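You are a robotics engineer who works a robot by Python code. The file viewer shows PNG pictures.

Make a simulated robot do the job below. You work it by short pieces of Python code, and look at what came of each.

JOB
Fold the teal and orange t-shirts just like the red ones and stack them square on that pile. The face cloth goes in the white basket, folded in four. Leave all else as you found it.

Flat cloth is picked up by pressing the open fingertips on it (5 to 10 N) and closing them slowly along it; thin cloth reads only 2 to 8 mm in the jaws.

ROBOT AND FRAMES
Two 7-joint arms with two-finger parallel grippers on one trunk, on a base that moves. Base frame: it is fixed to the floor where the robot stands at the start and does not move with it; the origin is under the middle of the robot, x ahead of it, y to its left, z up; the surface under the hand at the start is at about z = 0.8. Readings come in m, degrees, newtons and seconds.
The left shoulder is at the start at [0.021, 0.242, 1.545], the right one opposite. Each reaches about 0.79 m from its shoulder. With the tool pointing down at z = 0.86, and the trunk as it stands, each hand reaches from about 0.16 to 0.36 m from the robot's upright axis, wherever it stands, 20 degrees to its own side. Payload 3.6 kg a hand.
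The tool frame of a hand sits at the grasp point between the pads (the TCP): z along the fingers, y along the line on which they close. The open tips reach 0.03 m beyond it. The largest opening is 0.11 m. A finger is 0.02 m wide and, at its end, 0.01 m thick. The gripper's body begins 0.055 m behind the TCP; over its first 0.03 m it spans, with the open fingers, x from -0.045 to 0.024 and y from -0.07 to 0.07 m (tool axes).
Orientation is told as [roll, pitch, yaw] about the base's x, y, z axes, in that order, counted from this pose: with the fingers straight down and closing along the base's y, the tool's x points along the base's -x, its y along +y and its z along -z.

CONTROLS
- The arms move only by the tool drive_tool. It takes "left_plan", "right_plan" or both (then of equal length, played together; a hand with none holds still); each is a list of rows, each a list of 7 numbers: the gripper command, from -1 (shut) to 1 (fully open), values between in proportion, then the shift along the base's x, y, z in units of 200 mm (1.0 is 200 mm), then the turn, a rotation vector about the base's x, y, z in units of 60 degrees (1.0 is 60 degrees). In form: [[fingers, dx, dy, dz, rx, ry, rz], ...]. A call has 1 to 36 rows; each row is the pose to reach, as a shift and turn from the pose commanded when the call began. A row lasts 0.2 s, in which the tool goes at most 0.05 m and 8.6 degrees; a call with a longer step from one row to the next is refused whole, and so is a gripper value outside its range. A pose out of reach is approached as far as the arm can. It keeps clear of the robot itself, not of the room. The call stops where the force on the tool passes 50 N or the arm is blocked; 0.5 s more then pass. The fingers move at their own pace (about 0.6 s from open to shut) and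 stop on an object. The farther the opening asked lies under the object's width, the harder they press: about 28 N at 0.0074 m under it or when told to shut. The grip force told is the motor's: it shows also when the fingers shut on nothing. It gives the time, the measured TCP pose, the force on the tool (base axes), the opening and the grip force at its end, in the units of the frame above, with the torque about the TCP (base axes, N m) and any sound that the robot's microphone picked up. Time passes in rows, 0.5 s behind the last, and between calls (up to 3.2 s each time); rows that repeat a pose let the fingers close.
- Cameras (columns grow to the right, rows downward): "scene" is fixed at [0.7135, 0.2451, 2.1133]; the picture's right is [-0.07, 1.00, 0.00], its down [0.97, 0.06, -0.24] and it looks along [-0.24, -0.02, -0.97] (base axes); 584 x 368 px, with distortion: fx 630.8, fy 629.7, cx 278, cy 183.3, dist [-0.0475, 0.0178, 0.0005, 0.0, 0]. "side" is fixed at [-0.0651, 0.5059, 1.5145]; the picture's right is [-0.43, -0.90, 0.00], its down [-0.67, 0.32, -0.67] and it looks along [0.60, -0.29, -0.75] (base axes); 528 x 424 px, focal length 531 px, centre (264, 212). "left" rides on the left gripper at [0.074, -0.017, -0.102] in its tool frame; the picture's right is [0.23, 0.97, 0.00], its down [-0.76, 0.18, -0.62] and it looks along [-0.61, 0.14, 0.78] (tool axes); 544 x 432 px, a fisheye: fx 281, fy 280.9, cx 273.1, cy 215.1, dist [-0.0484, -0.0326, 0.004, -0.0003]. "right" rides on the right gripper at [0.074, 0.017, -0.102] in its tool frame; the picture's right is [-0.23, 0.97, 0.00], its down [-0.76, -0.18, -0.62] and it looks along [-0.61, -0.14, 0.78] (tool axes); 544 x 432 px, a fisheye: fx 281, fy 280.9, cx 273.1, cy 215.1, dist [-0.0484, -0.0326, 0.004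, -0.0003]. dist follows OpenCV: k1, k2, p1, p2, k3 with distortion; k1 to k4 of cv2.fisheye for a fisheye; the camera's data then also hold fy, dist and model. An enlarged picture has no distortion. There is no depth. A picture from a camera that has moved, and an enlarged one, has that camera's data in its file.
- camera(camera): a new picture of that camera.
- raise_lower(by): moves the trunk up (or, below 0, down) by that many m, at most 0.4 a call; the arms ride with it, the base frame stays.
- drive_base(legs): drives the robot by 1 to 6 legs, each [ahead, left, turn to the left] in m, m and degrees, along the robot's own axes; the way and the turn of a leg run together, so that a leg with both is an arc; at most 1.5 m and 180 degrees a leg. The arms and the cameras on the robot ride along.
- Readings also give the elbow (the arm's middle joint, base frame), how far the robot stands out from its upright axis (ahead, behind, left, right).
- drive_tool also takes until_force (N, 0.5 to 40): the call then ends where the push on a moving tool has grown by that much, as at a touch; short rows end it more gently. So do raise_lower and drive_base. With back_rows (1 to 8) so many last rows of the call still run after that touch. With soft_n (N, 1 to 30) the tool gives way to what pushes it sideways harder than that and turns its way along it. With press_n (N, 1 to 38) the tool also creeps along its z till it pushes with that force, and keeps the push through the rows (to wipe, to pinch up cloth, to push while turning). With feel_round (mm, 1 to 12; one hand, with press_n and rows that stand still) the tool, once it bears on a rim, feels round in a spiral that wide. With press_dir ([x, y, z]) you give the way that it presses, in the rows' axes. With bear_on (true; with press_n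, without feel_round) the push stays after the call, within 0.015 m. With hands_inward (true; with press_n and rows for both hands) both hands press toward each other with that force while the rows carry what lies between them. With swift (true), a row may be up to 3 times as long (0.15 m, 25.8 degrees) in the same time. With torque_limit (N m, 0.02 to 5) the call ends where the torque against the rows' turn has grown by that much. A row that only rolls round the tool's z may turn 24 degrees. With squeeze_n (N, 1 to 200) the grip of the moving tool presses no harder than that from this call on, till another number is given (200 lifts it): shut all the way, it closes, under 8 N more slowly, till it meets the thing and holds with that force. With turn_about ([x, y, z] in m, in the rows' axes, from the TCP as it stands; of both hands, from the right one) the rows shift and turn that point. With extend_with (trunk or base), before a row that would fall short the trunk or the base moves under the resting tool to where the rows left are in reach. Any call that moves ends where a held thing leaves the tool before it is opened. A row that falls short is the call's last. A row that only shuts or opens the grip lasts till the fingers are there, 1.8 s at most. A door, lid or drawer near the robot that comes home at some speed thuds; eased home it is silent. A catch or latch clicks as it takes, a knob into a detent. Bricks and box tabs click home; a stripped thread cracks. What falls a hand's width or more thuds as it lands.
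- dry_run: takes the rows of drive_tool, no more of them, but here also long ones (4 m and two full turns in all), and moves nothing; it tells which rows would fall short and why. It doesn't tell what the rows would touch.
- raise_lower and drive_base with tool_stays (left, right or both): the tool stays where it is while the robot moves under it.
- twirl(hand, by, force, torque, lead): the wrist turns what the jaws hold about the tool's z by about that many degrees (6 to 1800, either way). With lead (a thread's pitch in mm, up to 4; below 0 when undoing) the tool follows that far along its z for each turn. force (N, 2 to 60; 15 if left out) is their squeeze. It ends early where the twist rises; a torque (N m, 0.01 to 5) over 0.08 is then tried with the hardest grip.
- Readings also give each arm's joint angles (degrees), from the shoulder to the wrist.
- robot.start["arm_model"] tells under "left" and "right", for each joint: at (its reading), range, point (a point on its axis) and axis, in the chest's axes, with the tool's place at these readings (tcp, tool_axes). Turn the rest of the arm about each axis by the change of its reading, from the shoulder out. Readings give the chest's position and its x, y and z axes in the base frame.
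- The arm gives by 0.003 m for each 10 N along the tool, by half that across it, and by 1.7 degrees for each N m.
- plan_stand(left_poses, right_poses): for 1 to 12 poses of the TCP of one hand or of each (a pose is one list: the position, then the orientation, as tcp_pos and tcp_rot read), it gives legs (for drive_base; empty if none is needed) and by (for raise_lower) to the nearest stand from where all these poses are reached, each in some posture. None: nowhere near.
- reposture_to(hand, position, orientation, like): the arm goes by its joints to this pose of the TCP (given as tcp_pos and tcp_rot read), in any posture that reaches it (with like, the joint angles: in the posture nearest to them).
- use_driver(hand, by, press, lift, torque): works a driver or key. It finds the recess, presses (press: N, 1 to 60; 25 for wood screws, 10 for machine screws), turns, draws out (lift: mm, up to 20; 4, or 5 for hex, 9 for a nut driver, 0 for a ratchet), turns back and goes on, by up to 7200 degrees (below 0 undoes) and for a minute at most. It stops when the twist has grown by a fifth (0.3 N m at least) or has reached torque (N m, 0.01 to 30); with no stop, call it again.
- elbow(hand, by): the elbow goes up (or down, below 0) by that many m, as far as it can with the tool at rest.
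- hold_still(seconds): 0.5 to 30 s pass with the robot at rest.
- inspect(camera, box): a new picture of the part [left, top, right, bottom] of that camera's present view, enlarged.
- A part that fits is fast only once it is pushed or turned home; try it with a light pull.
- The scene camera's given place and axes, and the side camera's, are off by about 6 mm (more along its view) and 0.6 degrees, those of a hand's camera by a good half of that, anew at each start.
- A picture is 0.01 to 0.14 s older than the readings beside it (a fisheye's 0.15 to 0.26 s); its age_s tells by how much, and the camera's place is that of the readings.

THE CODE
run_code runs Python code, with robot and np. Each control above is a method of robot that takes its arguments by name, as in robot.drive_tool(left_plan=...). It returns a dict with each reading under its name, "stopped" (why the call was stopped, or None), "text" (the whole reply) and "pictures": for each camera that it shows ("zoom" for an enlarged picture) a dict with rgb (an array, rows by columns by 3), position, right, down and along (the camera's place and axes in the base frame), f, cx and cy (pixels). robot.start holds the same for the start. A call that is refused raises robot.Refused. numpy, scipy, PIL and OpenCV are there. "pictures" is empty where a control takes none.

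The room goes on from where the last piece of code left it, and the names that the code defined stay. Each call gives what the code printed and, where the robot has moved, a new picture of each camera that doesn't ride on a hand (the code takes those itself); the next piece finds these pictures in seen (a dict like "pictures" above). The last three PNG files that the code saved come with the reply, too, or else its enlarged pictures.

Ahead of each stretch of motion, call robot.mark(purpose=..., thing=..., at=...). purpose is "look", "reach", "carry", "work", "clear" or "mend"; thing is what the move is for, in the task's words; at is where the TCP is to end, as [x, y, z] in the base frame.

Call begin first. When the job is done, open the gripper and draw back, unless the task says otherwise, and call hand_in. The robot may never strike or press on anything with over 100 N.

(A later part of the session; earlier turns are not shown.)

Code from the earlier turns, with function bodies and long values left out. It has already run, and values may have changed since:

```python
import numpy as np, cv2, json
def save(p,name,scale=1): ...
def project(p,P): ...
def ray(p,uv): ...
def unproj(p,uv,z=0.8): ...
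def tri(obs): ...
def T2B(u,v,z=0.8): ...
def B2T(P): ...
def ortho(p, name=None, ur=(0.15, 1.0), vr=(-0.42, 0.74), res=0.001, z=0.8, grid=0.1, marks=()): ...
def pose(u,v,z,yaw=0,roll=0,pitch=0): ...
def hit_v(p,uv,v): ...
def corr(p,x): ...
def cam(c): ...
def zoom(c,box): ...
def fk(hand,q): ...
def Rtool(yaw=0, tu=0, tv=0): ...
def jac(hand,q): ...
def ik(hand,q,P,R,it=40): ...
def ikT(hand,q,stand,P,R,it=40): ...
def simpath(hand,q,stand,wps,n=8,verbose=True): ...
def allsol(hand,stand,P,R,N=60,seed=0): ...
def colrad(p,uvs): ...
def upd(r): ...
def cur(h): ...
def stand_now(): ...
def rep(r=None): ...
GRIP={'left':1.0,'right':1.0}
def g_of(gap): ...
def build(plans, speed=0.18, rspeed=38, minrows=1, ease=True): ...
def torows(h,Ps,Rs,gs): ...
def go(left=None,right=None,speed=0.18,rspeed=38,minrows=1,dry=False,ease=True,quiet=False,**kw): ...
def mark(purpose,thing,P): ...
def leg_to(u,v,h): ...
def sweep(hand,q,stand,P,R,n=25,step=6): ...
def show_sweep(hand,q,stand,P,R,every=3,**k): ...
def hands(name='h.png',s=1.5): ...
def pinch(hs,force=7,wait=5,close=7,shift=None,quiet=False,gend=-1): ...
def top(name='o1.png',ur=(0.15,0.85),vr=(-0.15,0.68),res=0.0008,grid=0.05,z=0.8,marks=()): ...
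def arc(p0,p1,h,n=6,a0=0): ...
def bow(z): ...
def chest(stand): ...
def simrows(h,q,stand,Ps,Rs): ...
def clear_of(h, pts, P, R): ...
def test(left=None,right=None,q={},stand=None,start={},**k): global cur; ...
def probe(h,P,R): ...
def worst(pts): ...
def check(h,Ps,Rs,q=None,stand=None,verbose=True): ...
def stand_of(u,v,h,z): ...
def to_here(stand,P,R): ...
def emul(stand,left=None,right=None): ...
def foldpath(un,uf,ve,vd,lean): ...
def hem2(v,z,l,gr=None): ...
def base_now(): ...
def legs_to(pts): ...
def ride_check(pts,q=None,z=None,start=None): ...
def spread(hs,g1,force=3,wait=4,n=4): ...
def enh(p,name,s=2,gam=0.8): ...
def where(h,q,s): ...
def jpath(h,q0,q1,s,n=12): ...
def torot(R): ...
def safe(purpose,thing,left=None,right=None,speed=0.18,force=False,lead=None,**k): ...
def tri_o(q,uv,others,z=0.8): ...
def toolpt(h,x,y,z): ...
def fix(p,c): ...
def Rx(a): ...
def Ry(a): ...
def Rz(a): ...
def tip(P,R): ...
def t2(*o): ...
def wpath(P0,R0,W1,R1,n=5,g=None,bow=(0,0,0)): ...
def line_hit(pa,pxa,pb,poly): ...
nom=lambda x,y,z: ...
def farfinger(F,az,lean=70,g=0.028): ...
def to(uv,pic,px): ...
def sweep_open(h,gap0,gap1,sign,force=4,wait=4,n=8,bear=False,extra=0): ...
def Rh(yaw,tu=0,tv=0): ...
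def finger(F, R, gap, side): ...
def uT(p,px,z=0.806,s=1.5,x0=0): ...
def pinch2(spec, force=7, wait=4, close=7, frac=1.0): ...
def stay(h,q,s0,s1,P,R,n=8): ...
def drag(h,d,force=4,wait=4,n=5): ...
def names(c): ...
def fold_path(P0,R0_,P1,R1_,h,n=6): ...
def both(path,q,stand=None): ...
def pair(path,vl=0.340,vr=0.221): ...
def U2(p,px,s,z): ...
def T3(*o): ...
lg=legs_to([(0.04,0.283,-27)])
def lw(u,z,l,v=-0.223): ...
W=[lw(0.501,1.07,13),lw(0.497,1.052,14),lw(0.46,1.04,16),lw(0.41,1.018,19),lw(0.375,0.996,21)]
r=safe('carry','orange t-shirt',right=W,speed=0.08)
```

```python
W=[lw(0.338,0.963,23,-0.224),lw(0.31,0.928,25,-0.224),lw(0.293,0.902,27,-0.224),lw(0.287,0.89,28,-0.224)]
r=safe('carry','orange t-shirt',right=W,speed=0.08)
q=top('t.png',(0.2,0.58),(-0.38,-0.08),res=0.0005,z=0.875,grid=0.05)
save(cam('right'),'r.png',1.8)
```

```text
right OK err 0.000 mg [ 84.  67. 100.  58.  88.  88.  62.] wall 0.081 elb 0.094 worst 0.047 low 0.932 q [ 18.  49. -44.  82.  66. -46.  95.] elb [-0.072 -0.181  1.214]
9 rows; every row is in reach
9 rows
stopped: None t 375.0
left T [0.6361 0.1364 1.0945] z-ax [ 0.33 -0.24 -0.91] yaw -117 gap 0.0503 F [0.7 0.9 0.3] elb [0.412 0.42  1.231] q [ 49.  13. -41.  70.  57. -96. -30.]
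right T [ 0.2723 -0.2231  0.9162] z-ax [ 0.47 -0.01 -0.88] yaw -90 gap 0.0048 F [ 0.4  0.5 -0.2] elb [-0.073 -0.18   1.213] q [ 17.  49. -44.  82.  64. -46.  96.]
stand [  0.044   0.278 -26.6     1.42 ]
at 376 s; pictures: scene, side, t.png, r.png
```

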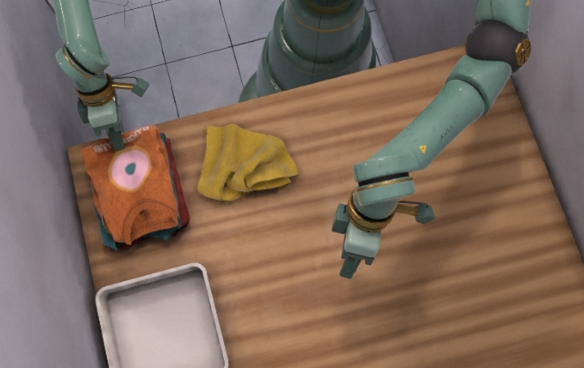

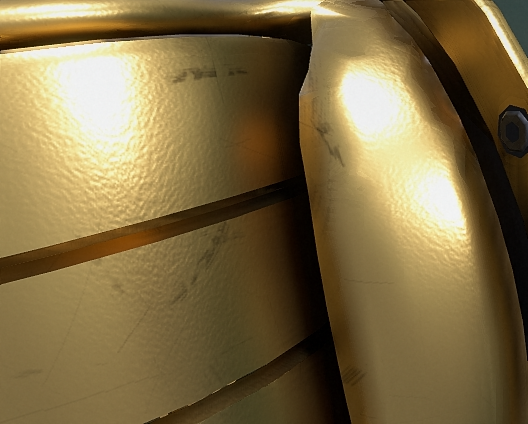

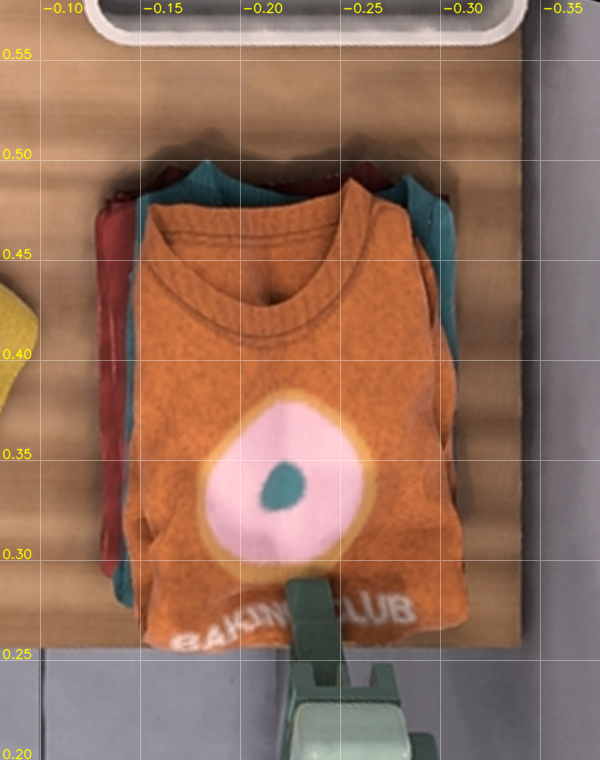

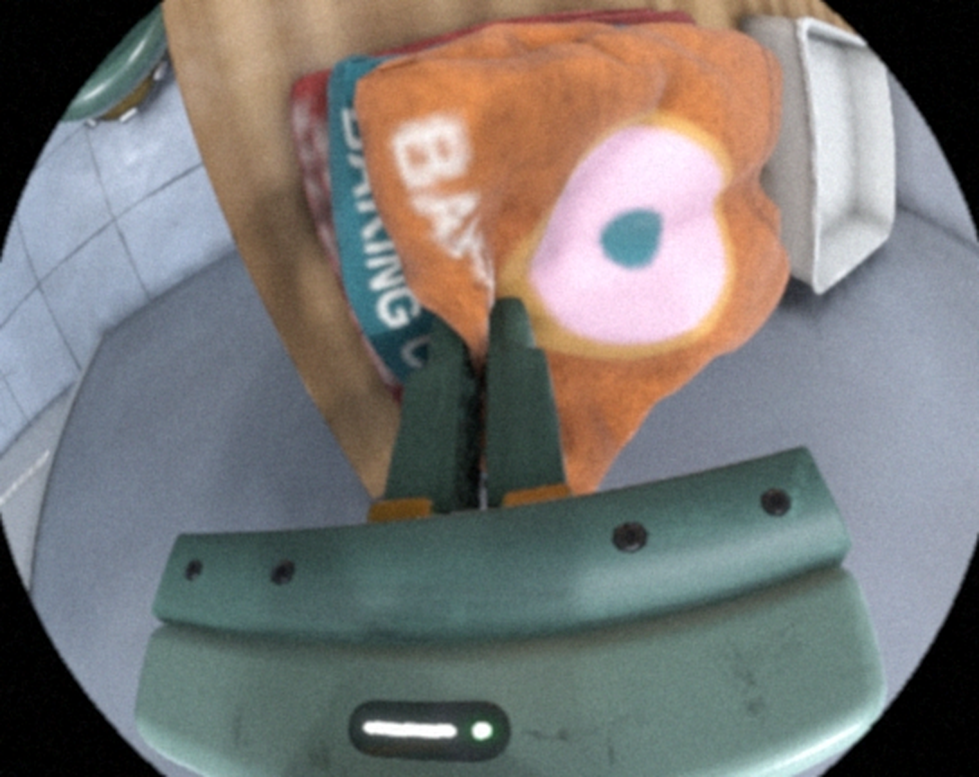

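```python
P,Rr=cur('right'); y=Rr[:,1]
print(y)
W=[(P-y*0.005,None,g_of(0.02)),(P-y*0.012+[0,0,0.004],None,g_of(0.036)),(P-y*0.012+[-0.005,0,0.05],None,g_of(0.04)),((0.27,-0.215,1.01),Rtool(-90,24,0),None)]
r=safe('clear','orange t-shirt',right=W,speed=[0.03,0.03,0.1,0.12])
q=top('t.png',(0.2,0.58),(-0.38,-0.08),res=0.0005,z=0.88,grid=0.05)
pr=cam('right');save(pr,'r.png',1.8)
```

```text
[0.8821 0.0041 0.471 ]
right OK err 0.000 mg [ 81.  72. 103.  44.  92. 100.  60.] wall 0.076 elb 0.079 worst 0.034 low 0.930 q [ 21.  58. -42. 100.  72. -64. 112.] elb [-0.087 -0.211  1.256]
7 rows; every row is in reach
7 rows
stopped: None t 377.4
left T [0.6361 0.1364 1.0946] z-ax [ 0.33 -0.24 -0.91] yaw -117 gap 0.0503 F [0.8 0.8 0.6] elb [0.412 0.42  1.231] q [ 49.  13. -41.  70.  57. -96. -30.]
right T [ 0.2702 -0.2155  1.0103] z-ax [ 0.41  0.   -0.91] yaw -90 gap 0.0399 F [-0.2  0.4 -0.1] elb [-0.087 -0.21   1.256] q [ 21.  58. -42. 100.  72. -64. 112.]
stand [  0.044   0.278 -26.6     1.42 ]
at 377 s; pictures: scene, side, t.png, r.png
```

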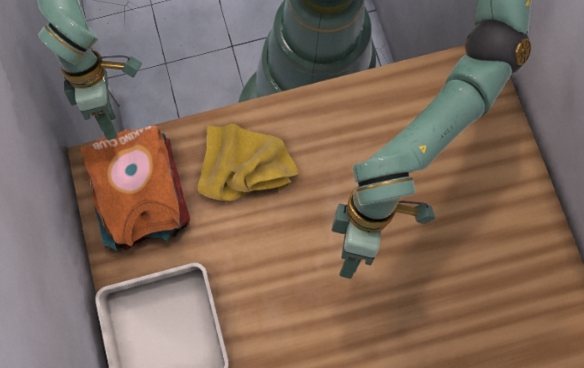

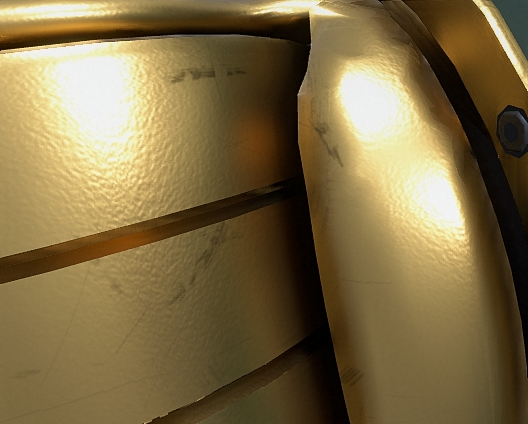

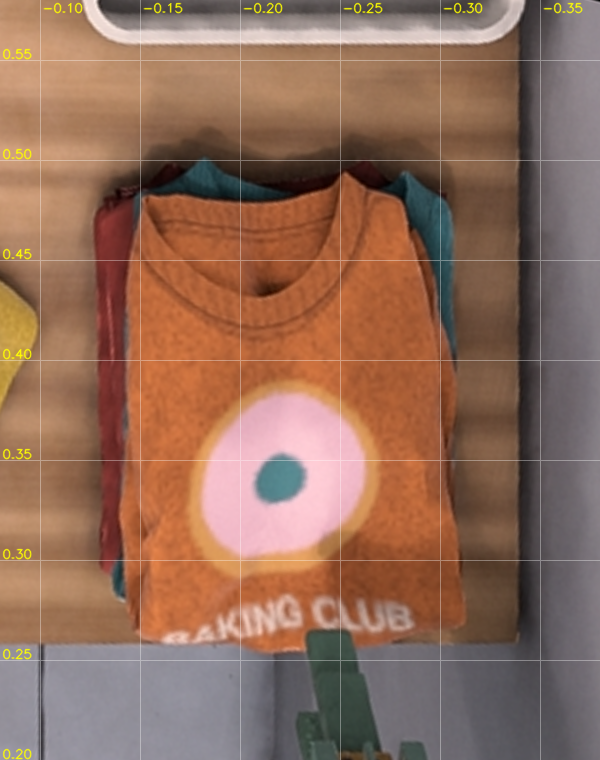

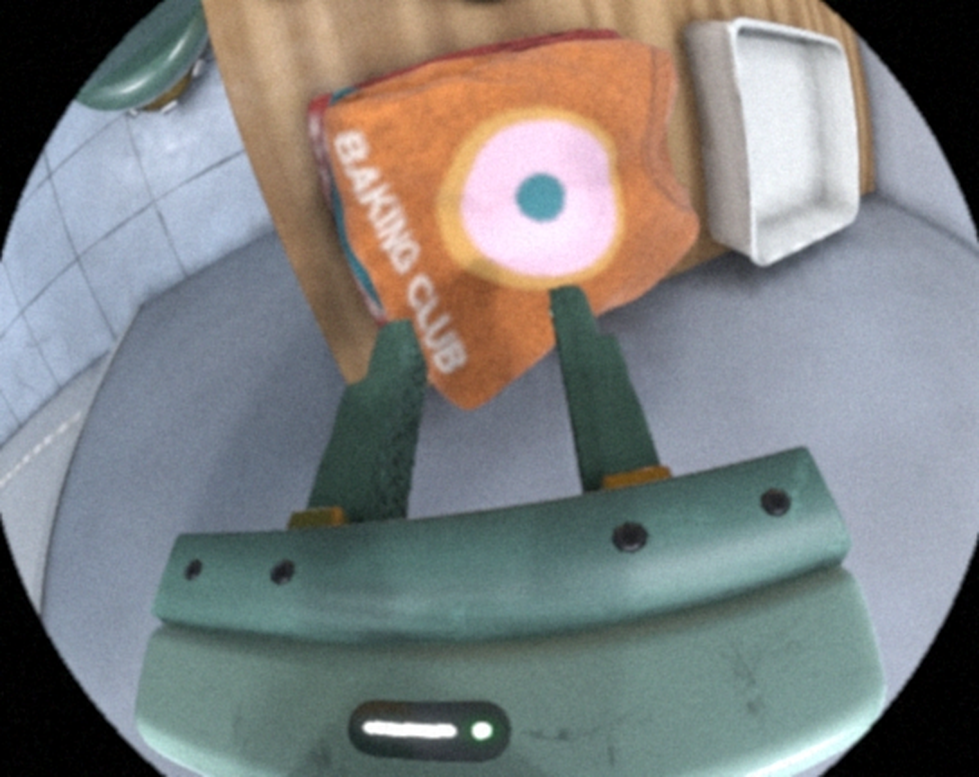

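```python
zs=zoom('scene',[55,110,215,265]); enh(zs,'a.png',2)
zr=zoom('right',[150,0,420,240]); enh(zr,'b.png',2)
print(zs['rgb'].shape,zr['rgb'].shape)
```

```text
(372, 584, 3) (544, 544, 3)
at 377 s; pictures: a.png, b.png
```

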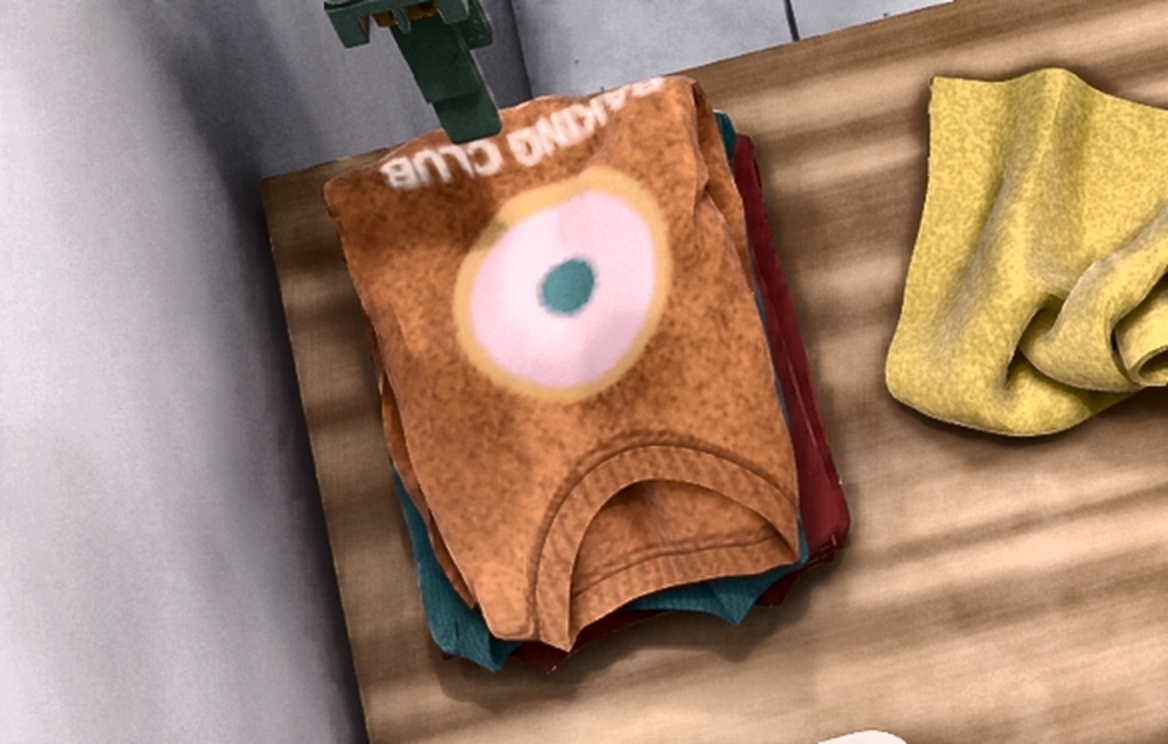

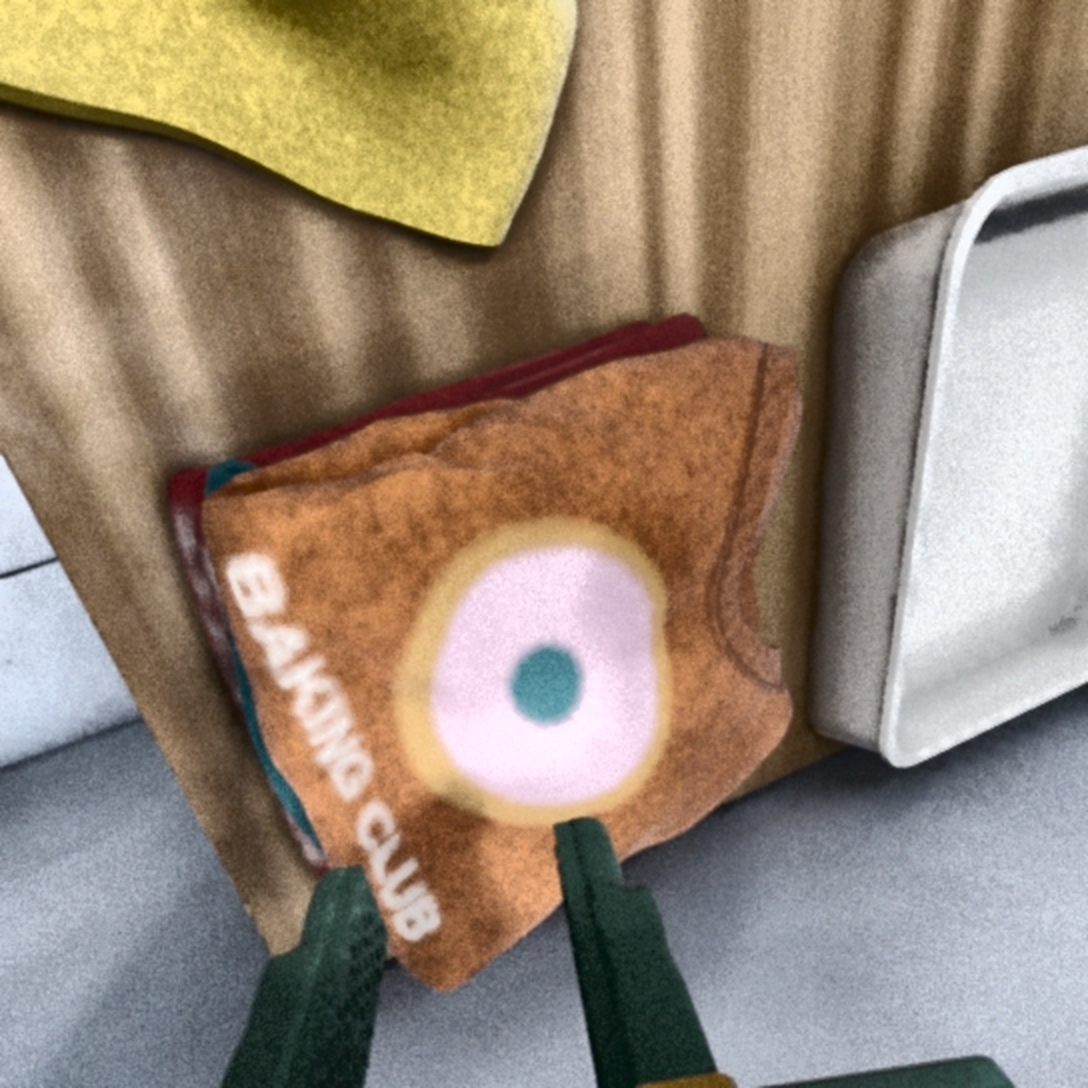

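```python
for n,a,b in [('donut',(567,286),(546,683)),('B right',(398,175),(420,920)),('B left',(643,88),(250,580)),('G',(524,146),(345,775)),('neckL',(798,562),(797,350)),('collar front',(650,478),(755,570)),('corner R',(326,185),(447,988)),('corner L',(692,78),(203,497)),('neckR',(568,650),(780,652))]:
    print(n,t2((zs,*a),(zr,*b)))
```

```text
donut (array([ 0.3477, -0.2144,  0.8985]), [0.0023, 0.0023])
B right (array([ 0.2816, -0.2746,  0.9015]), [0.0006, 0.0006])
B left (array([ 0.2701, -0.1627,  0.9   ]), [0.0042, 0.0042])
G (array([ 0.2767, -0.2225,  0.8841]), [0.0016, 0.0016])
neckL (array([ 0.4796, -0.151 ,  0.8635]), [0.0025, 0.0025])
collar front (array([ 0.4355, -0.2024,  0.8942]), [0.0011, 0.0011])
corner R (array([ 0.2812, -0.3029,  0.909 ]), [0.001, 0.001])
corner L (array([ 0.2679, -0.1429,  0.8932]), [0.0037, 0.0037])
neckR (array([ 0.4883, -0.2562,  0.8507]), [0.0014, 0.0014])
at 377 s; pictures: none, as the robot has not moved
```

```python
Rq=Rtool(0,14,0)
W=[((0.28,-0.217,0.995),Rtool(-45,19,0),g_of(0.07)),(tip((0.294,-0.22,0.94),Rq)[0],Rq,g_of(0.092)),(tip((0.294,-0.22,0.90),Rq)[0],Rq,None)]
r=safe('work','orange t-shirt',right=W,speed=[0.15,0.15,0.08])
if r is not None:
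    g0=float(GRIP['right'])
    rows=[[g0,0,0,0,0,0,0]]*12+[[g0+(1-g0)*i/3,0,0,0,0,0,0] for i in (1,2,3)]+[[1,0,0,0,0,0,0]]*2
    r=upd(robot.drive_tool(right_plan=rows,press_n=6,press_dir=[0,0,-1])); GRIP['right']=1.0; rep(r)
q=top('t.png',(0.2,0.58),(-0.38,-0.08),res=0.0005,z=0.88,grid=0.05)
pr=cam('right');save(pr,'r.png',1.8)
```

```text
right OK err 0.000 mg [88. 70. 91. 45. 87. 93. 64.] wall 0.063 elb 0.078 worst 0.034 low 0.977 q [ 32.  47. -56.  79.  73. -65.  17.] elb [-0.023 -0.194  1.229]
15 rows; every row is in reach
15 rows
stopped: None t 380.8
left T [0.6361 0.1364 1.0946] z-ax [ 0.33 -0.24 -0.91] yaw -117 gap 0.0503 F [0.5 0.9 0.4] elb [0.412 0.42  1.231] q [ 49.  13. -41.  70.  57. -96. -30.]
right T [ 0.2873 -0.2202  0.9286] z-ax [ 0.24  0.   -0.97] yaw 0 gap 0.0919 F [0.  0.4 0.4] elb [-0.025 -0.193  1.228] q [ 31.  46. -56.  78.  73. -65.  17.]
stand [  0.044   0.278 -26.6     1.42 ]
stopped: None t 384.5
left T [0.6359 0.1366 1.0947] z-ax [ 0.33 -0.24 -0.91] yaw -117 gap 0.0503 F [0.8 0.8 0.3] elb [0.412 0.42  1.231] q [ 49.  13. -41.  70.  57. -96. -30.]
right T [ 0.2867 -0.2203  0.9037] z-ax [ 0.24  0.   -0.97] yaw 0 gap 0.1098 F [0.  0.  2.2] elb [-0.017 -0.183  1.217] q [ 31.  44. -56.  73.  72. -62.  13.]
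stand [  0.044   0.278 -26.6     1.42 ]
at 385 s; pictures: scene, side, t.png, r.png
```

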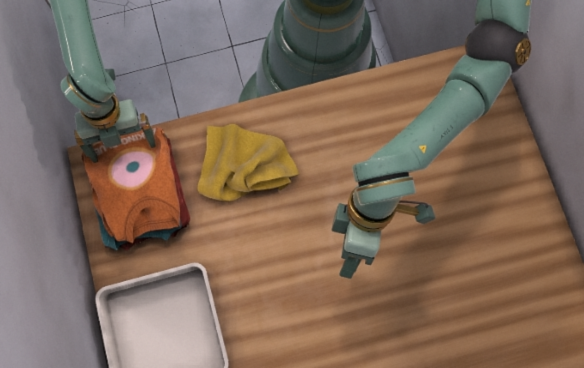

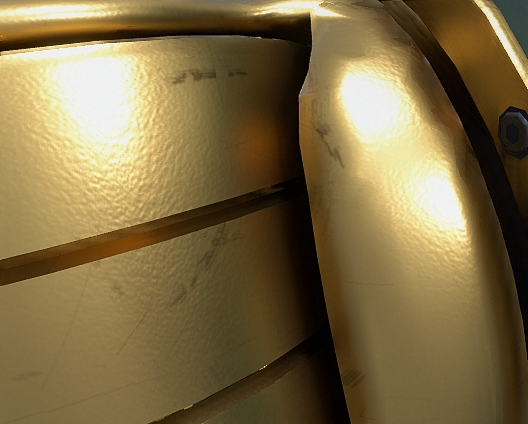

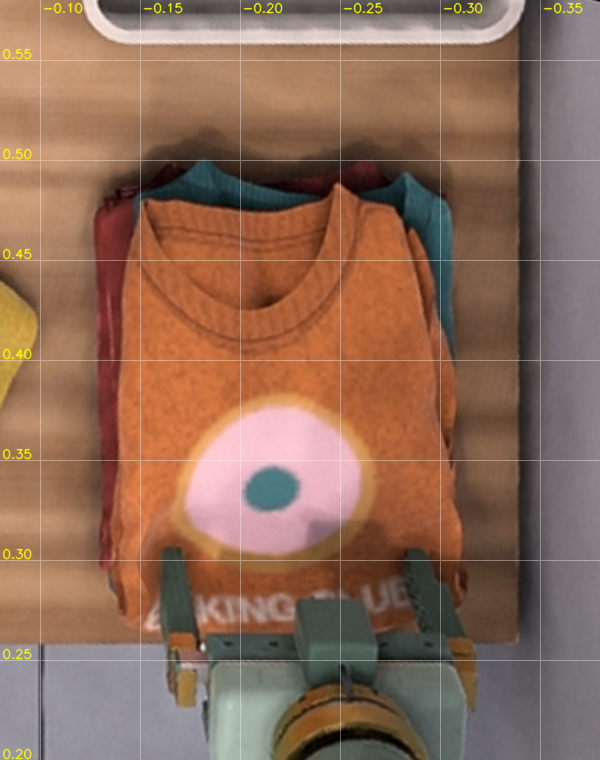

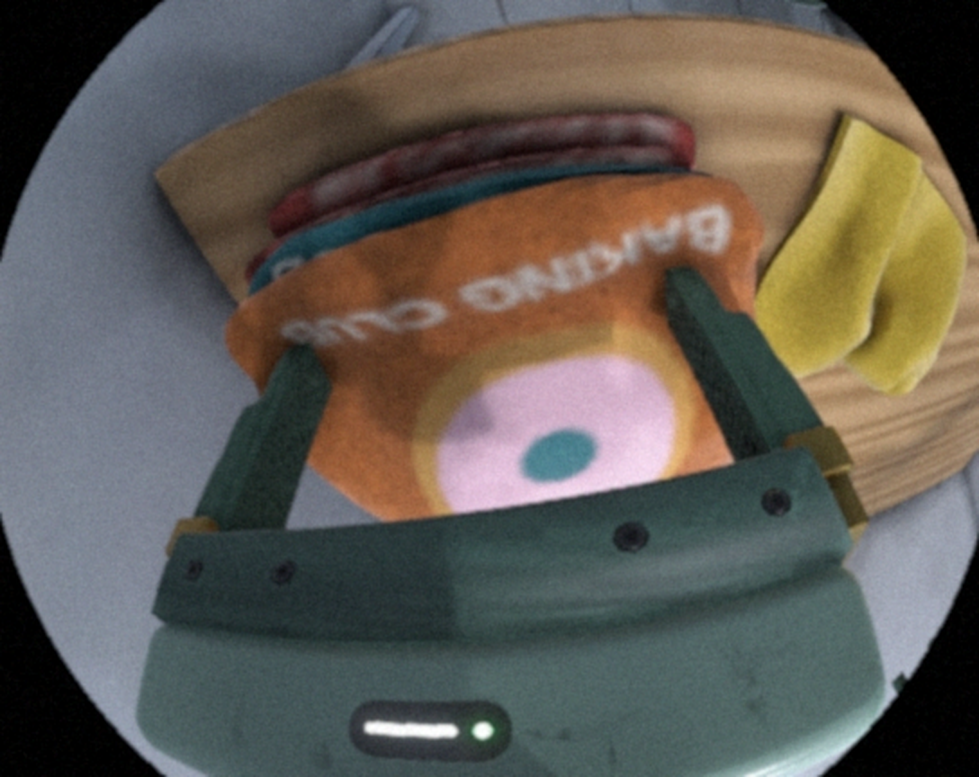

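```python
P,Rr=cur('right')
Rq=Rtool(0,16,0)
W=[(P+[0,0,0.035],None,None),((0.33,-0.213,0.958),Rq,g_of(0.095)),(tip((0.395,-0.208,0.915),Rq)[0],Rq,g_of(0.08))]
r=safe('work','orange t-shirt',right=W,speed=[0.1,0.15,0.12])
zs=zoom('scene',[55,110,215,265]); enh(zs,'a.png',2)
zr=zoom('right',[90,0,450,300]); enh(zr,'b.png',2)
```

```text
right OK err 0.000 mg [ 97.  55.  91.  59.  90.  94. 152.] wall 0.074 elb 0.093 worst 0.056 low 0.964 q [ 42.  32. -56.  61.  73. -68.  13.] elb [ 0.065 -0.162  1.222]
6 rows; every row is in reach
6 rows
stopped: None t 386.2
left T [0.6361 0.1365 1.0946] z-ax [ 0.33 -0.24 -0.91] yaw -117 gap 0.0503 F [0.6 0.5 0.5] elb [0.412 0.42  1.231] q [ 49.  13. -41.  70.  57. -96. -30.]
right T [ 0.3867 -0.2073  0.9432] z-ax [ 0.27  0.   -0.96] yaw 0 gap 0.0802 F [-0.1  0.1 -0.2] elb [ 0.064 -0.161  1.221] q [ 42.  31. -56.  61.  73. -69.  13.]
stand [  0.045   0.278 -26.6     1.42 ]
at 386 s; pictures: scene, side, a.png, b.png
```

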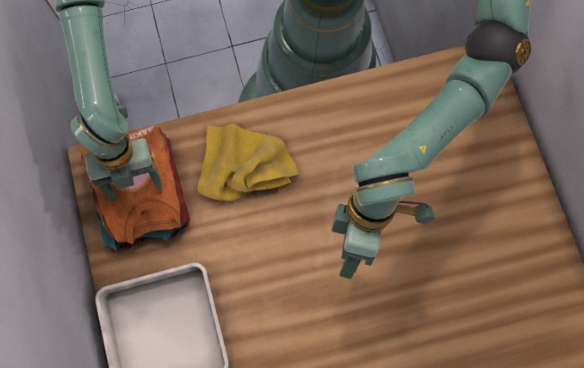

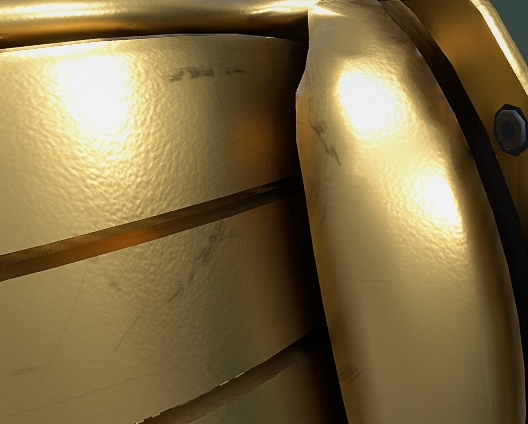

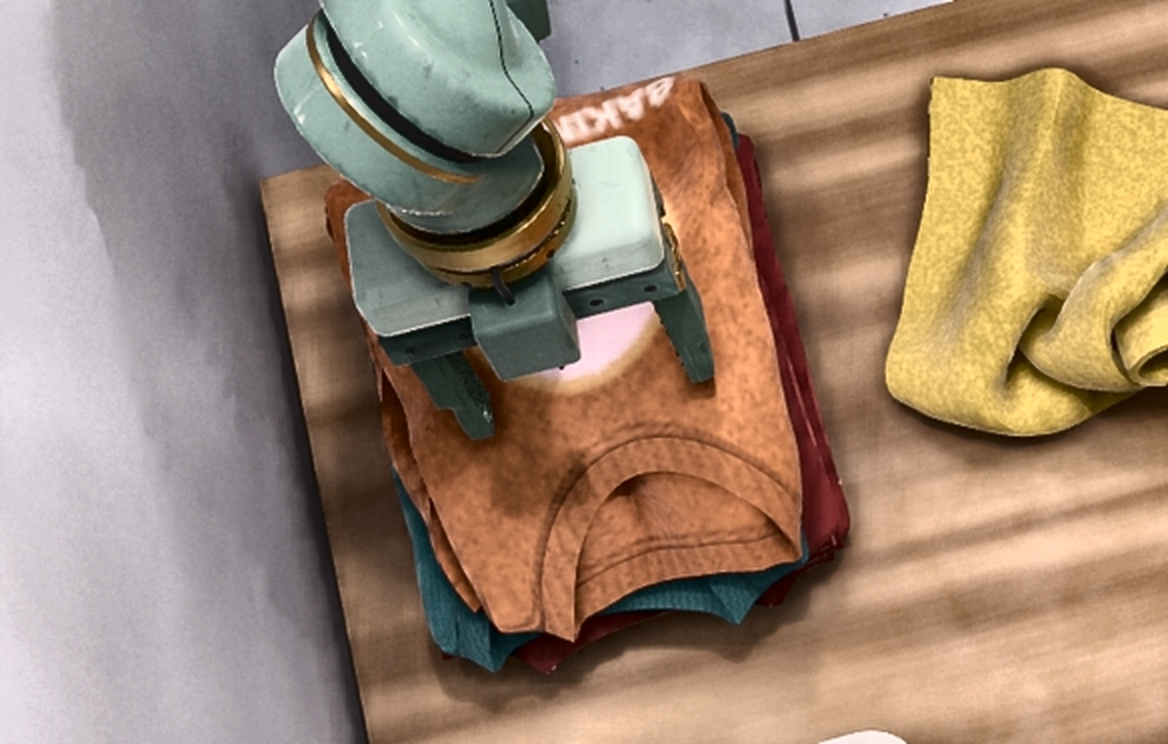

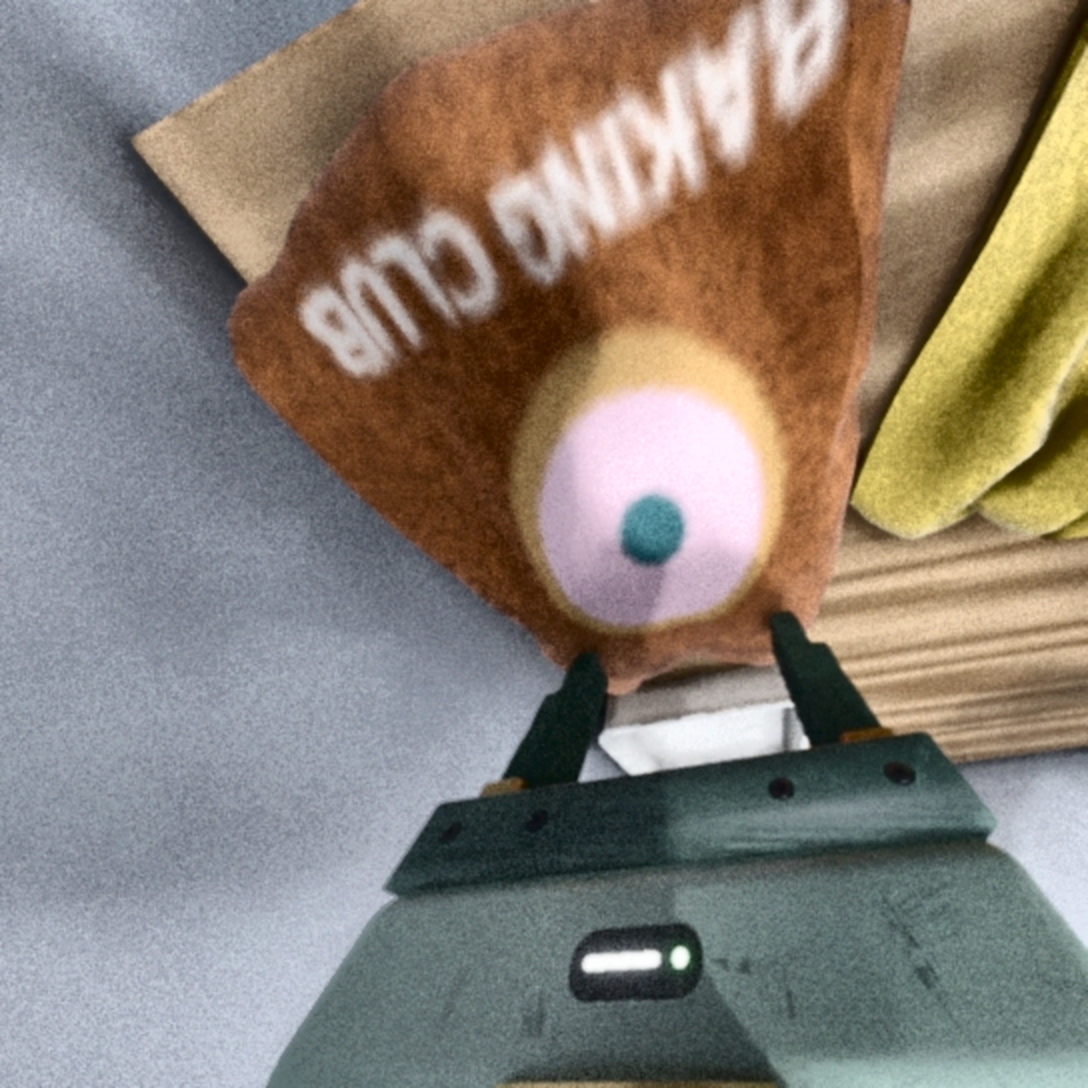

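```python
for n,a,b in [('corner R',(326,200),(230,325)),('A',(625,108),(725,110)),('K',(598,117),(660,150)),('B left',(655,95),(800,65))]:
    print(n,t2((zs,*a),(zr,*b)))
```

```text
corner R (array([ 0.2702, -0.3154,  0.8665]), [0.0003, 0.0003])
A (array([ 0.275 , -0.1742,  0.9003]), [0.0028, 0.0028])
K (array([ 0.2751, -0.1866,  0.8964]), [0.0025, 0.0025])
B left (array([ 0.2739, -0.1611,  0.9029]), [0.0021, 0.0021])
at 386 s; pictures: none, as the robot has not moved
```

```python
P1=tip((0.40,-0.208,0.881),Rq)[0]
W=[(P1+[0,0,0.012],Rq,None),(P1,Rq,None),(P1+[0.005,-0.015,0],Rq,g_of(0.088))]
r=safe('work','orange t-shirt',right=W,speed=[0.06,0.04,0.025])
q=top('t.png',(0.2,0.58),(-0.38,-0.08),res=0.0005,z=0.88,grid=0.05)
```

```text
right OK err 0.000 mg [108.  47.  91.  41.  90.  97. 160.] wall 0.072 elb 0.133 worst 0.101 low 0.956 q [ 45.  24. -55.  43.  74. -61.   0.] elb [ 0.098 -0.138  1.218]
7 rows; every row is in reach
7 rows
stopped: None t 387.9
left T [0.6361 0.1367 1.0946] z-ax [ 0.33 -0.24 -0.91] yaw -117 gap 0.0503 F [0.8 0.7 0.6] elb [0.412 0.42  1.231] q [ 49.  13. -41.  70.  57. -96. -30.]
right T [ 0.3971 -0.2232  0.9104] z-ax [ 0.28  0.   -0.96] yaw 0 gap 0.0871 F [-0.4  0.6  0.9] elb [ 0.097 -0.138  1.218] q [ 44.  24. -54.  43.  74. -61.  -0.]
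stand [  0.044   0.278 -26.6     1.42 ]
at 388 s; pictures: scene, side, t.png
```

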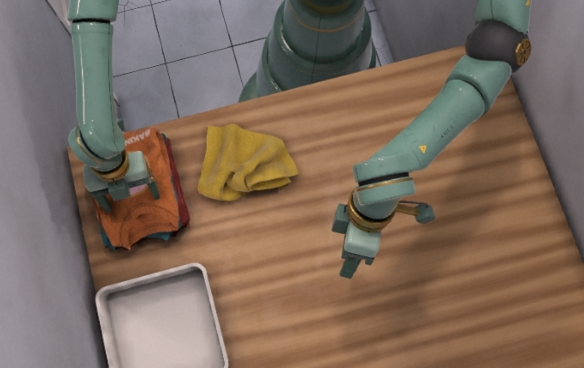

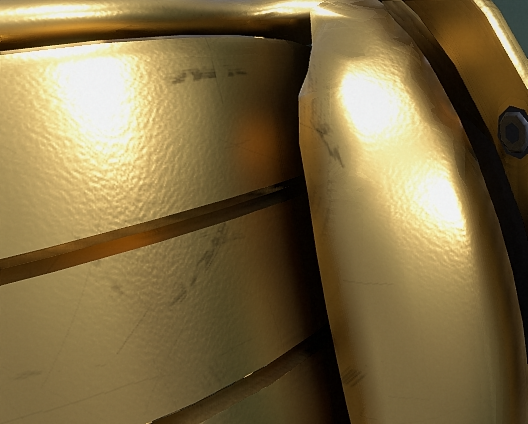

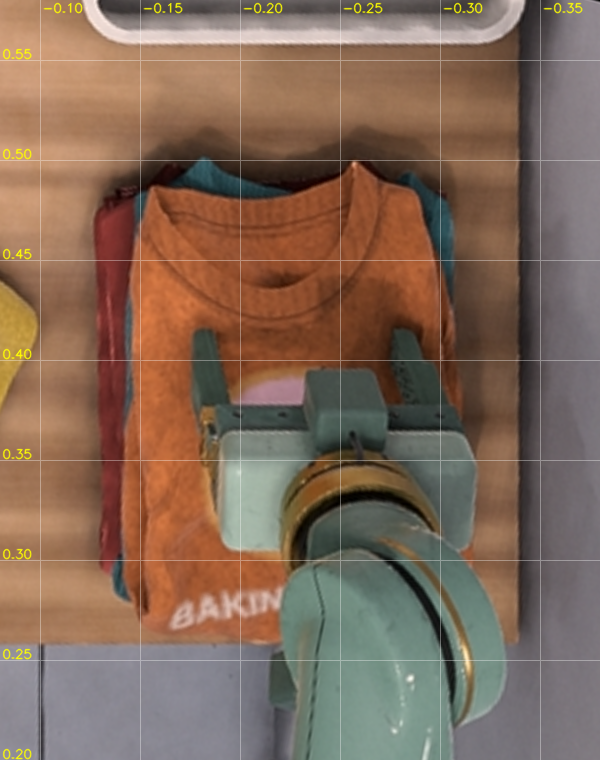

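```python
zy=zoom('scene',[185,112,310,212]); enh(zy,'a.png',2)
ortho(zy,'t.png',ur=(0.23,0.48),vr=(-0.13,0.15),res=0.0003,z=0.81,grid=0.02)
zl=zoom('left',[25,135,155,265]); enh(zl,'b.png',1.6)
```

```text
at 388 s; pictures: a.png, t.png, b.png
```

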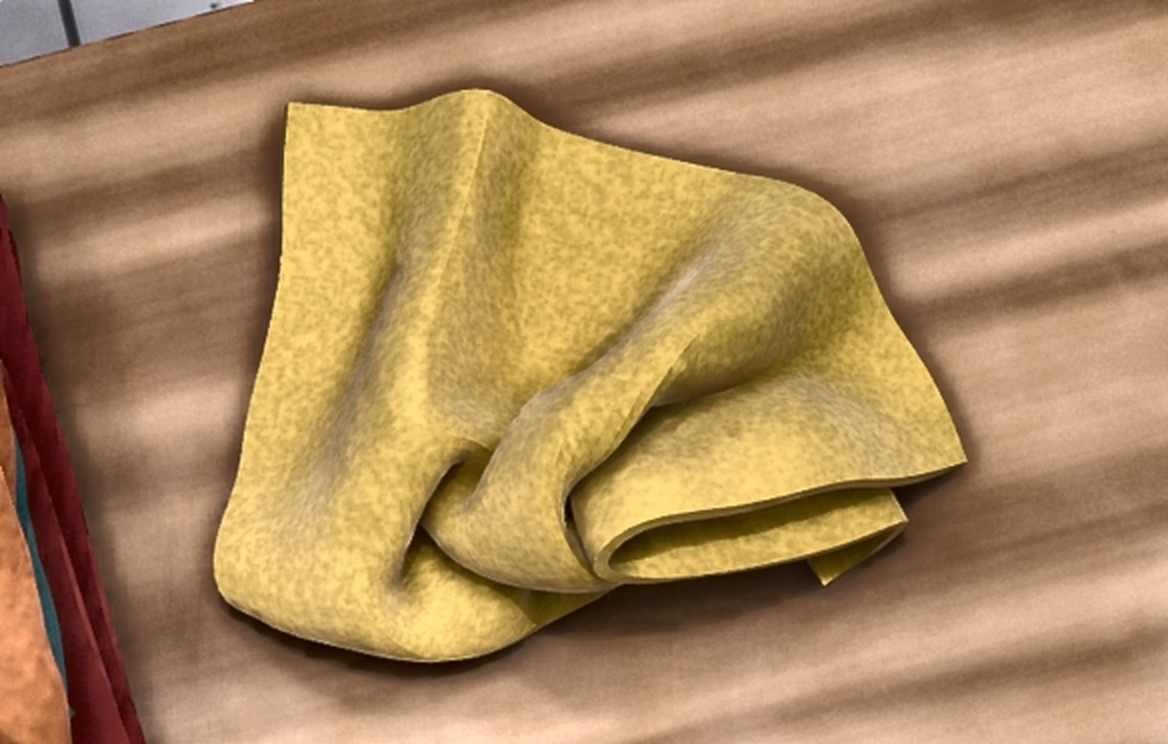

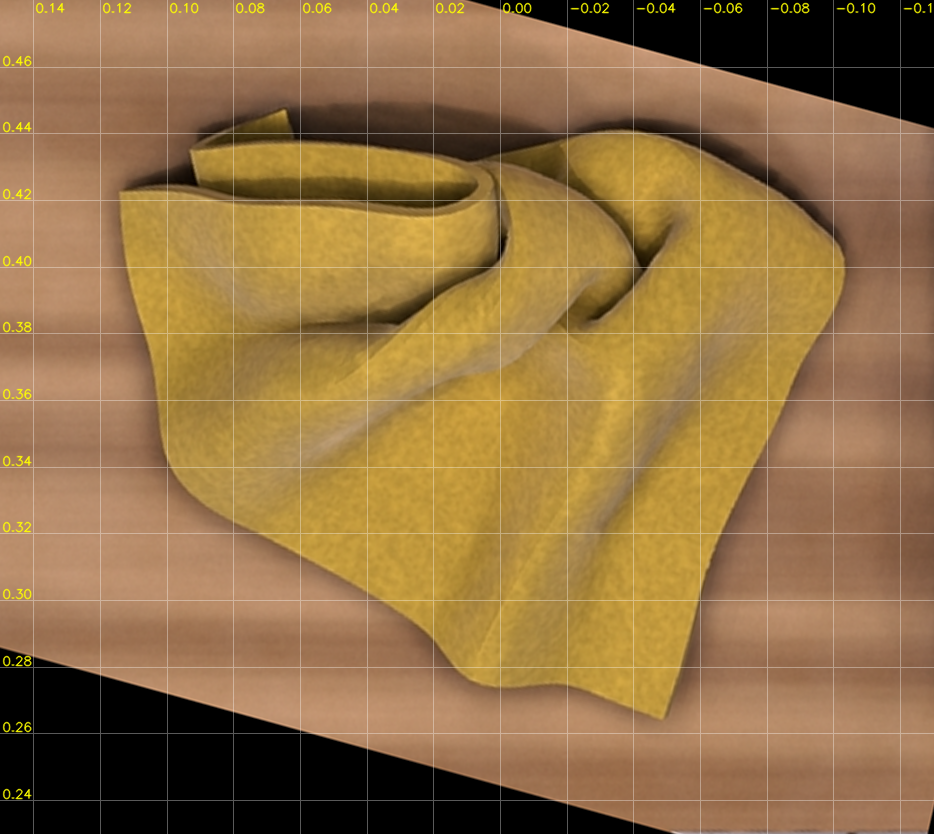

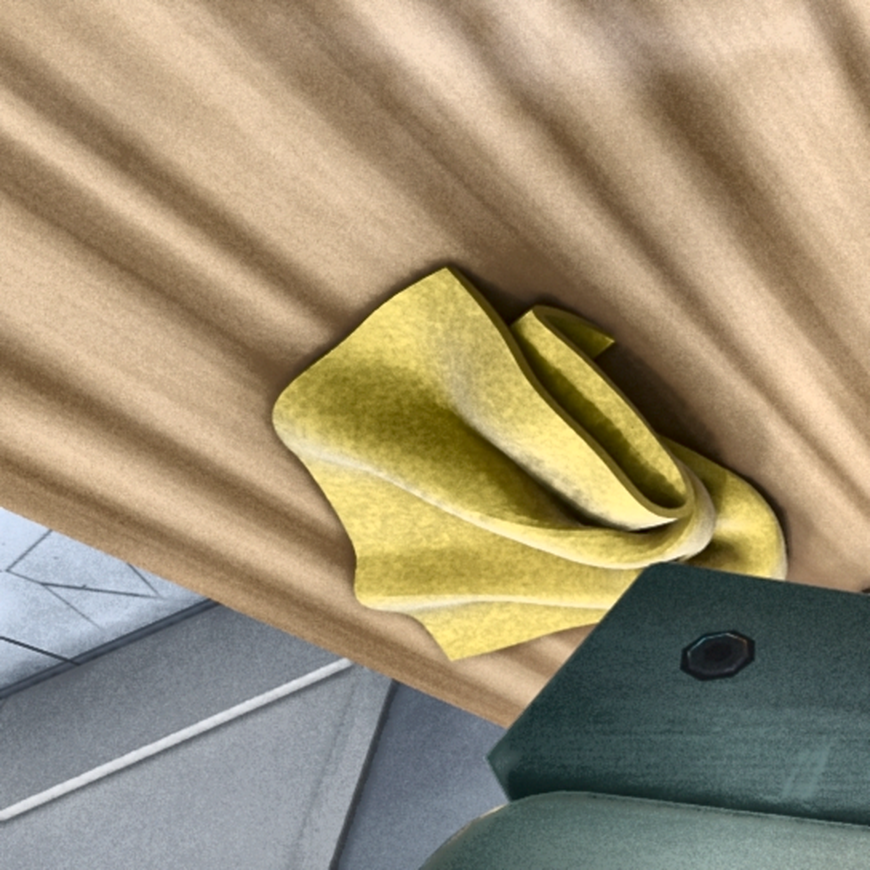

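```python
for n,a,b in [('B',(966,461),(448,267)),('A',(288,103),(452,660)),('fold low',(906,521),(530,308)),('C',(825,584),(613,342)),('U',(607,562),(692,508)),('ridge',(820,198),(275,412)),('ridge2',(482,90),(357,600))]:
    print(n,T3((zy,*a,2),(zl,*b,1.6)))
```

```text
B (array([0.425, 0.113, 0.816]), array([0.0013, 0.0013]))
A (array([ 0.268, -0.05 ,  0.815]), array([0.0017, 0.0017]))
fold low (array([0.439, 0.091, 0.822]), array([0.0005, 0.0005]))
C (array([0.449, 0.065, 0.817]), array([0.0003, 0.0003]))
U (array([0.438, 0.005, 0.859]), array([0.0014, 0.0014]))
ridge (array([0.34 , 0.092, 0.82 ]), array([0.002, 0.002]))
ridge2 (array([0.281, 0.006, 0.821]), array([0.0013, 0.0013]))
at 388 s; pictures: none, as the robot has not moved
```

```python
HD=-26.6; Fv=np.array([np.cos(np.radians(HD)),np.sin(np.radians(HD)),0]); Lv=np.array([-Fv[1],Fv[0],0]); O=np.array([0.041,0.282,0])
def RF(f,l,z): return O+Fv*f+Lv*l+[0,0,z]
def RR_(yaw,tf=0,tl=0): return Rz(HD)@Rtool(yaw,tf,tl)
P,Rr=cur('right'); Pl,Rl=cur('left')
RA=Rh(75,0,-4)
Rw=[(P+[0,0,0.04],None,None),((0.36,-0.14,0.975),Rtool(35,10,0),g_of(0.06)),((0.285,-0.04,0.955),RA,g_of(0.036))]
Lw=[(Pl+[-0.02,0,-0.01],None,None),((0.52,0.125,1.02),Rtool(-117,12,-14),None),((0.42,0.115,0.965),Rtool(-117,4,-12),g_of(0.036))]
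ok,q1=test(Lw,Rw)
s0=stand_now(); s1=stand_of(*base_now(),1.35)
q2={'left':ikT('left',q1['left'],s1,np.array(Lw[-1][0])-[0,0,0.07],Lw[-1][1])[0],'right':ikT('right',q1['right'],s1,np.array(Rw[-1][0])-[0,0,0.07],RA)[0]}
print(q2)
for RB,yl in ((Rtool(-170,0,-15),-90),(Rtool(-80,-3,-10),-90)):
    print('---')
    ok,q3=test([((0.405,0.10,0.836),RB,None)],[((0.29,-0.04,0.835),RA,None)],q=q2,stand=s1)
    Lh=[((0.41,0.11,0.92),RB,None),(RF(0.48,0.13,1.03),RR_(yl,15,-5),None)]
    Rh_=[((0.31,-0.04,0.92),RA,None),(RF(0.48,-0.11,1.03),RR_(90,15,0),None)]
    ok,q4=test(Lh,Rh_,q=q3,stand=s1)
    q5={'left':ikT('left',q4['left'],s0,Lh[-1][0]+[0,0,0.07],Lh[-1][1])[0],'right':ikT('right',q4['right'],s0,Rh_[-1][0]+[0,0,0.07],Rh_[-1][1])[0]}
    pth=[(0.5,1.12,15),(0.44,1.05,15),(0.36,0.98,15),(0.31,0.96,15),(0.38,0.92,15),(0.43,0.85,15)]
    test([(RF(f,0.145,z),RR_(yl,l,-5),None) for f,z,l in pth],[(RF(f,-0.105,z),RR_(90,l,0),None) for f,z,l in pth],q=q5,stand=s0)
```

```text
left OK err 0.000 mg [ 94.  30.  97.  61. 107.  64. 143.] wall 0.142 elb 0.137 worst 0.115 low 1.004 q [  28.    7.  -50.   83.   55. -100.  -12.] elb [0.317 0.43  1.149]
right OK err 0.000 mg [104.  51.  74.  44.  88.  72. 158.] wall 0.071 elb 0.113 worst 0.081 low 0.979 q [ 38.  38. -73. 100.  71. -92. -14.] elb [ 0.026 -0.172  1.214]
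{'left': array([  27.5014,    7.4556,  -49.7841,   85.9632,   53.9988, -101.2509,  -10.347 ]), 'right': array([ 38.2011,  38.9266, -72.4577, 102.8023,  70.4925, -93.0848, -12.1787])}
---
left OK err 0.000 mg [ 94.  31.  83.  59. 108.  65. 104.] wall 0.142 elb 0.137 worst 0.129 low 0.870 q [ 34.   9. -64.  73.  56. -79. -68.] elb [0.345 0.424 1.088]
right OK err 0.000 mg [101.  58.  74.  42.  94.  72. 153.] wall 0.118 elb 0.113 worst 0.083 low 0.885 q [ 35.  35. -73.  92.  64. -85. -19.] elb [ 0.034 -0.158  1.124]
left OK err 0.000 mg [100.  33.  84.  40.  87.  45. 107.] wall 0.090 elb 0.085 worst 0.062 low 0.891 q [  41.   23.  -46.  101.   77. -119.   -1.] elb [0.408 0.485 1.132]
right OK err 0.000 mg [103.  49.  74.  37.  80.  52. 156.] wall 0.110 elb 0.105 worst 0.077 low 0.906 q [  57.   26.  -68.   98.   82. -111.    9.] elb [ 0.132 -0.162  1.188]
left BAD err 0.000 mg [ 77.  41.  92.  29.  85.  45. 142.] wall -0.020 elb -0.025 worst -0.027 low 0.883 q [ 26.  18. -55.  67.  44. -66. -30.] elb [0.331 0.49  1.152]
right OK err 0.000 mg [100.  38.  66.  33.  81.  53. 153.] wall 0.145 elb 0.140 worst 0.114 low 0.885 q [ 39.  15. -81.  62.  49. -65. -11.] elb [ 0.104 -0.079  1.179]
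---
left OK err 0.000 mg [ 91.  21.  98.  60. 111.  63. 159.] wall 0.148 elb 0.143 worst 0.132 low 0.881 q [ 25.  -2. -42.  68.  49. -94.  13.] elb [0.294 0.391 1.071]
right OK err 0.000 mg [101.  58.  74.  42.  94.  72. 153.] wall 0.119 elb 0.114 worst 0.083 low 0.885 q [ 35.  35. -73.  92.  64. -85. -19.] elb [ 0.034 -0.158  1.124]
left OK err 0.000 mg [ 90.  22. 106.  43.  92.  31. 146.] wall 0.118 elb 0.113 worst 0.062 low 0.899 q [  34.   14.  -33.  101.   72. -129.   -6.] elb [0.37  0.457 1.1  ]
right OK err 0.000 mg [103.  49.  74.  37.  81.  53. 155.] wall 0.111 elb 0.106 worst 0.078 low 0.904 q [  57.   26.  -68.   98.   82. -111.    9.] elb [ 0.132 -0.162  1.188]
left BAD err 0.000 mg [ 68.  37. 103.  29.  90.  35. 136.] wall -0.007 elb -0.012 worst -0.027 low 0.883 q [ 21.  15. -44.  67.  39. -69. -36.] elb [0.308 0.482 1.139]
right OK err 0.000 mg [100.  38.  66.  33.  81.  53. 153.] wall 0.145 elb 0.140 worst 0.114 low 0.885 q [ 39.  15. -81.  62.  48. -65. -11.] elb [ 0.104 -0.079  1.179]
at 388 s; pictures: none, as the robot has not moved
```

```python
r=safe('reach','face cloth',left=Lw,right=Rw,speed=[0.1,0.2,0.18],lead='right')
if r is not None and not r['stopped']:
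    mark('reach','face cloth',(0.285,-0.04,0.885))
    r=upd(robot.raise_lower(by=-0.07)); rep(r)
pl,pr=hands()
zl=zoom('left',[130,40,410,280]); enh(zl,'a.png',1.8)
zr=zoom('right',[130,40,410,280]); enh(zr,'b.png',1.8)
```

```text
left OK err 0.000 mg [ 94.  30.  97.  61. 107.  64. 143.] wall 0.142 elb 0.137 worst 0.116 low 1.004 q [  28.    7.  -50.   83.   55. -100.  -12.] elb [0.317 0.43  1.149]
right OK err 0.000 mg [104.  49.  74.  44.  88.  72. 158.] wall 0.072 elb 0.113 worst 0.081 low 0.970 q [ 38.  38. -73. 100.  71. -92. -14.] elb [ 0.026 -0.172  1.214]
12 rows; every row is in reach
12 rows
stopped: None t 391.1
left T [0.4195 0.1143 0.9654] z-ax [ 0.08 -0.21 -0.98] yaw -116 gap 0.0373 F [0.7 0.9 0.5] elb [0.318 0.43  1.149] q [  28.    7.  -50.   83.   54. -100.  -11.]
right T [ 0.2844 -0.0403  0.9545] z-ax [ 0.07 -0.02 -1.  ] yaw 75 gap 0.0351 F [0.4 0.1 0.1] elb [ 0.026 -0.173  1.217] q [ 39.  38. -74. 100.  71. -91. -14.]
stand [  0.044   0.278 -26.6     1.42 ]
stopped: None t 392.5
left T [0.4197 0.1149 0.8963] z-ax [ 0.07 -0.2  -0.98] yaw -116 gap 0.0373 F [ 0.6  1.  -0.2] elb [0.331 0.433 1.081] q [  30.    9.  -53.   85.   56. -100.   -9.]
right T [ 0.2847 -0.0401  0.8855] z-ax [ 0.07 -0.02 -1.  ] yaw 75 gap 0.0351 F [0.1 0.2 0.1] elb [ 0.029 -0.179  1.147] q [ 40.  39. -74. 102.  71. -91. -12.]
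stand [  0.051   0.275 -26.6     1.35 ]
at 393 s; pictures: scene, side, h.png, a.png, b.png
```

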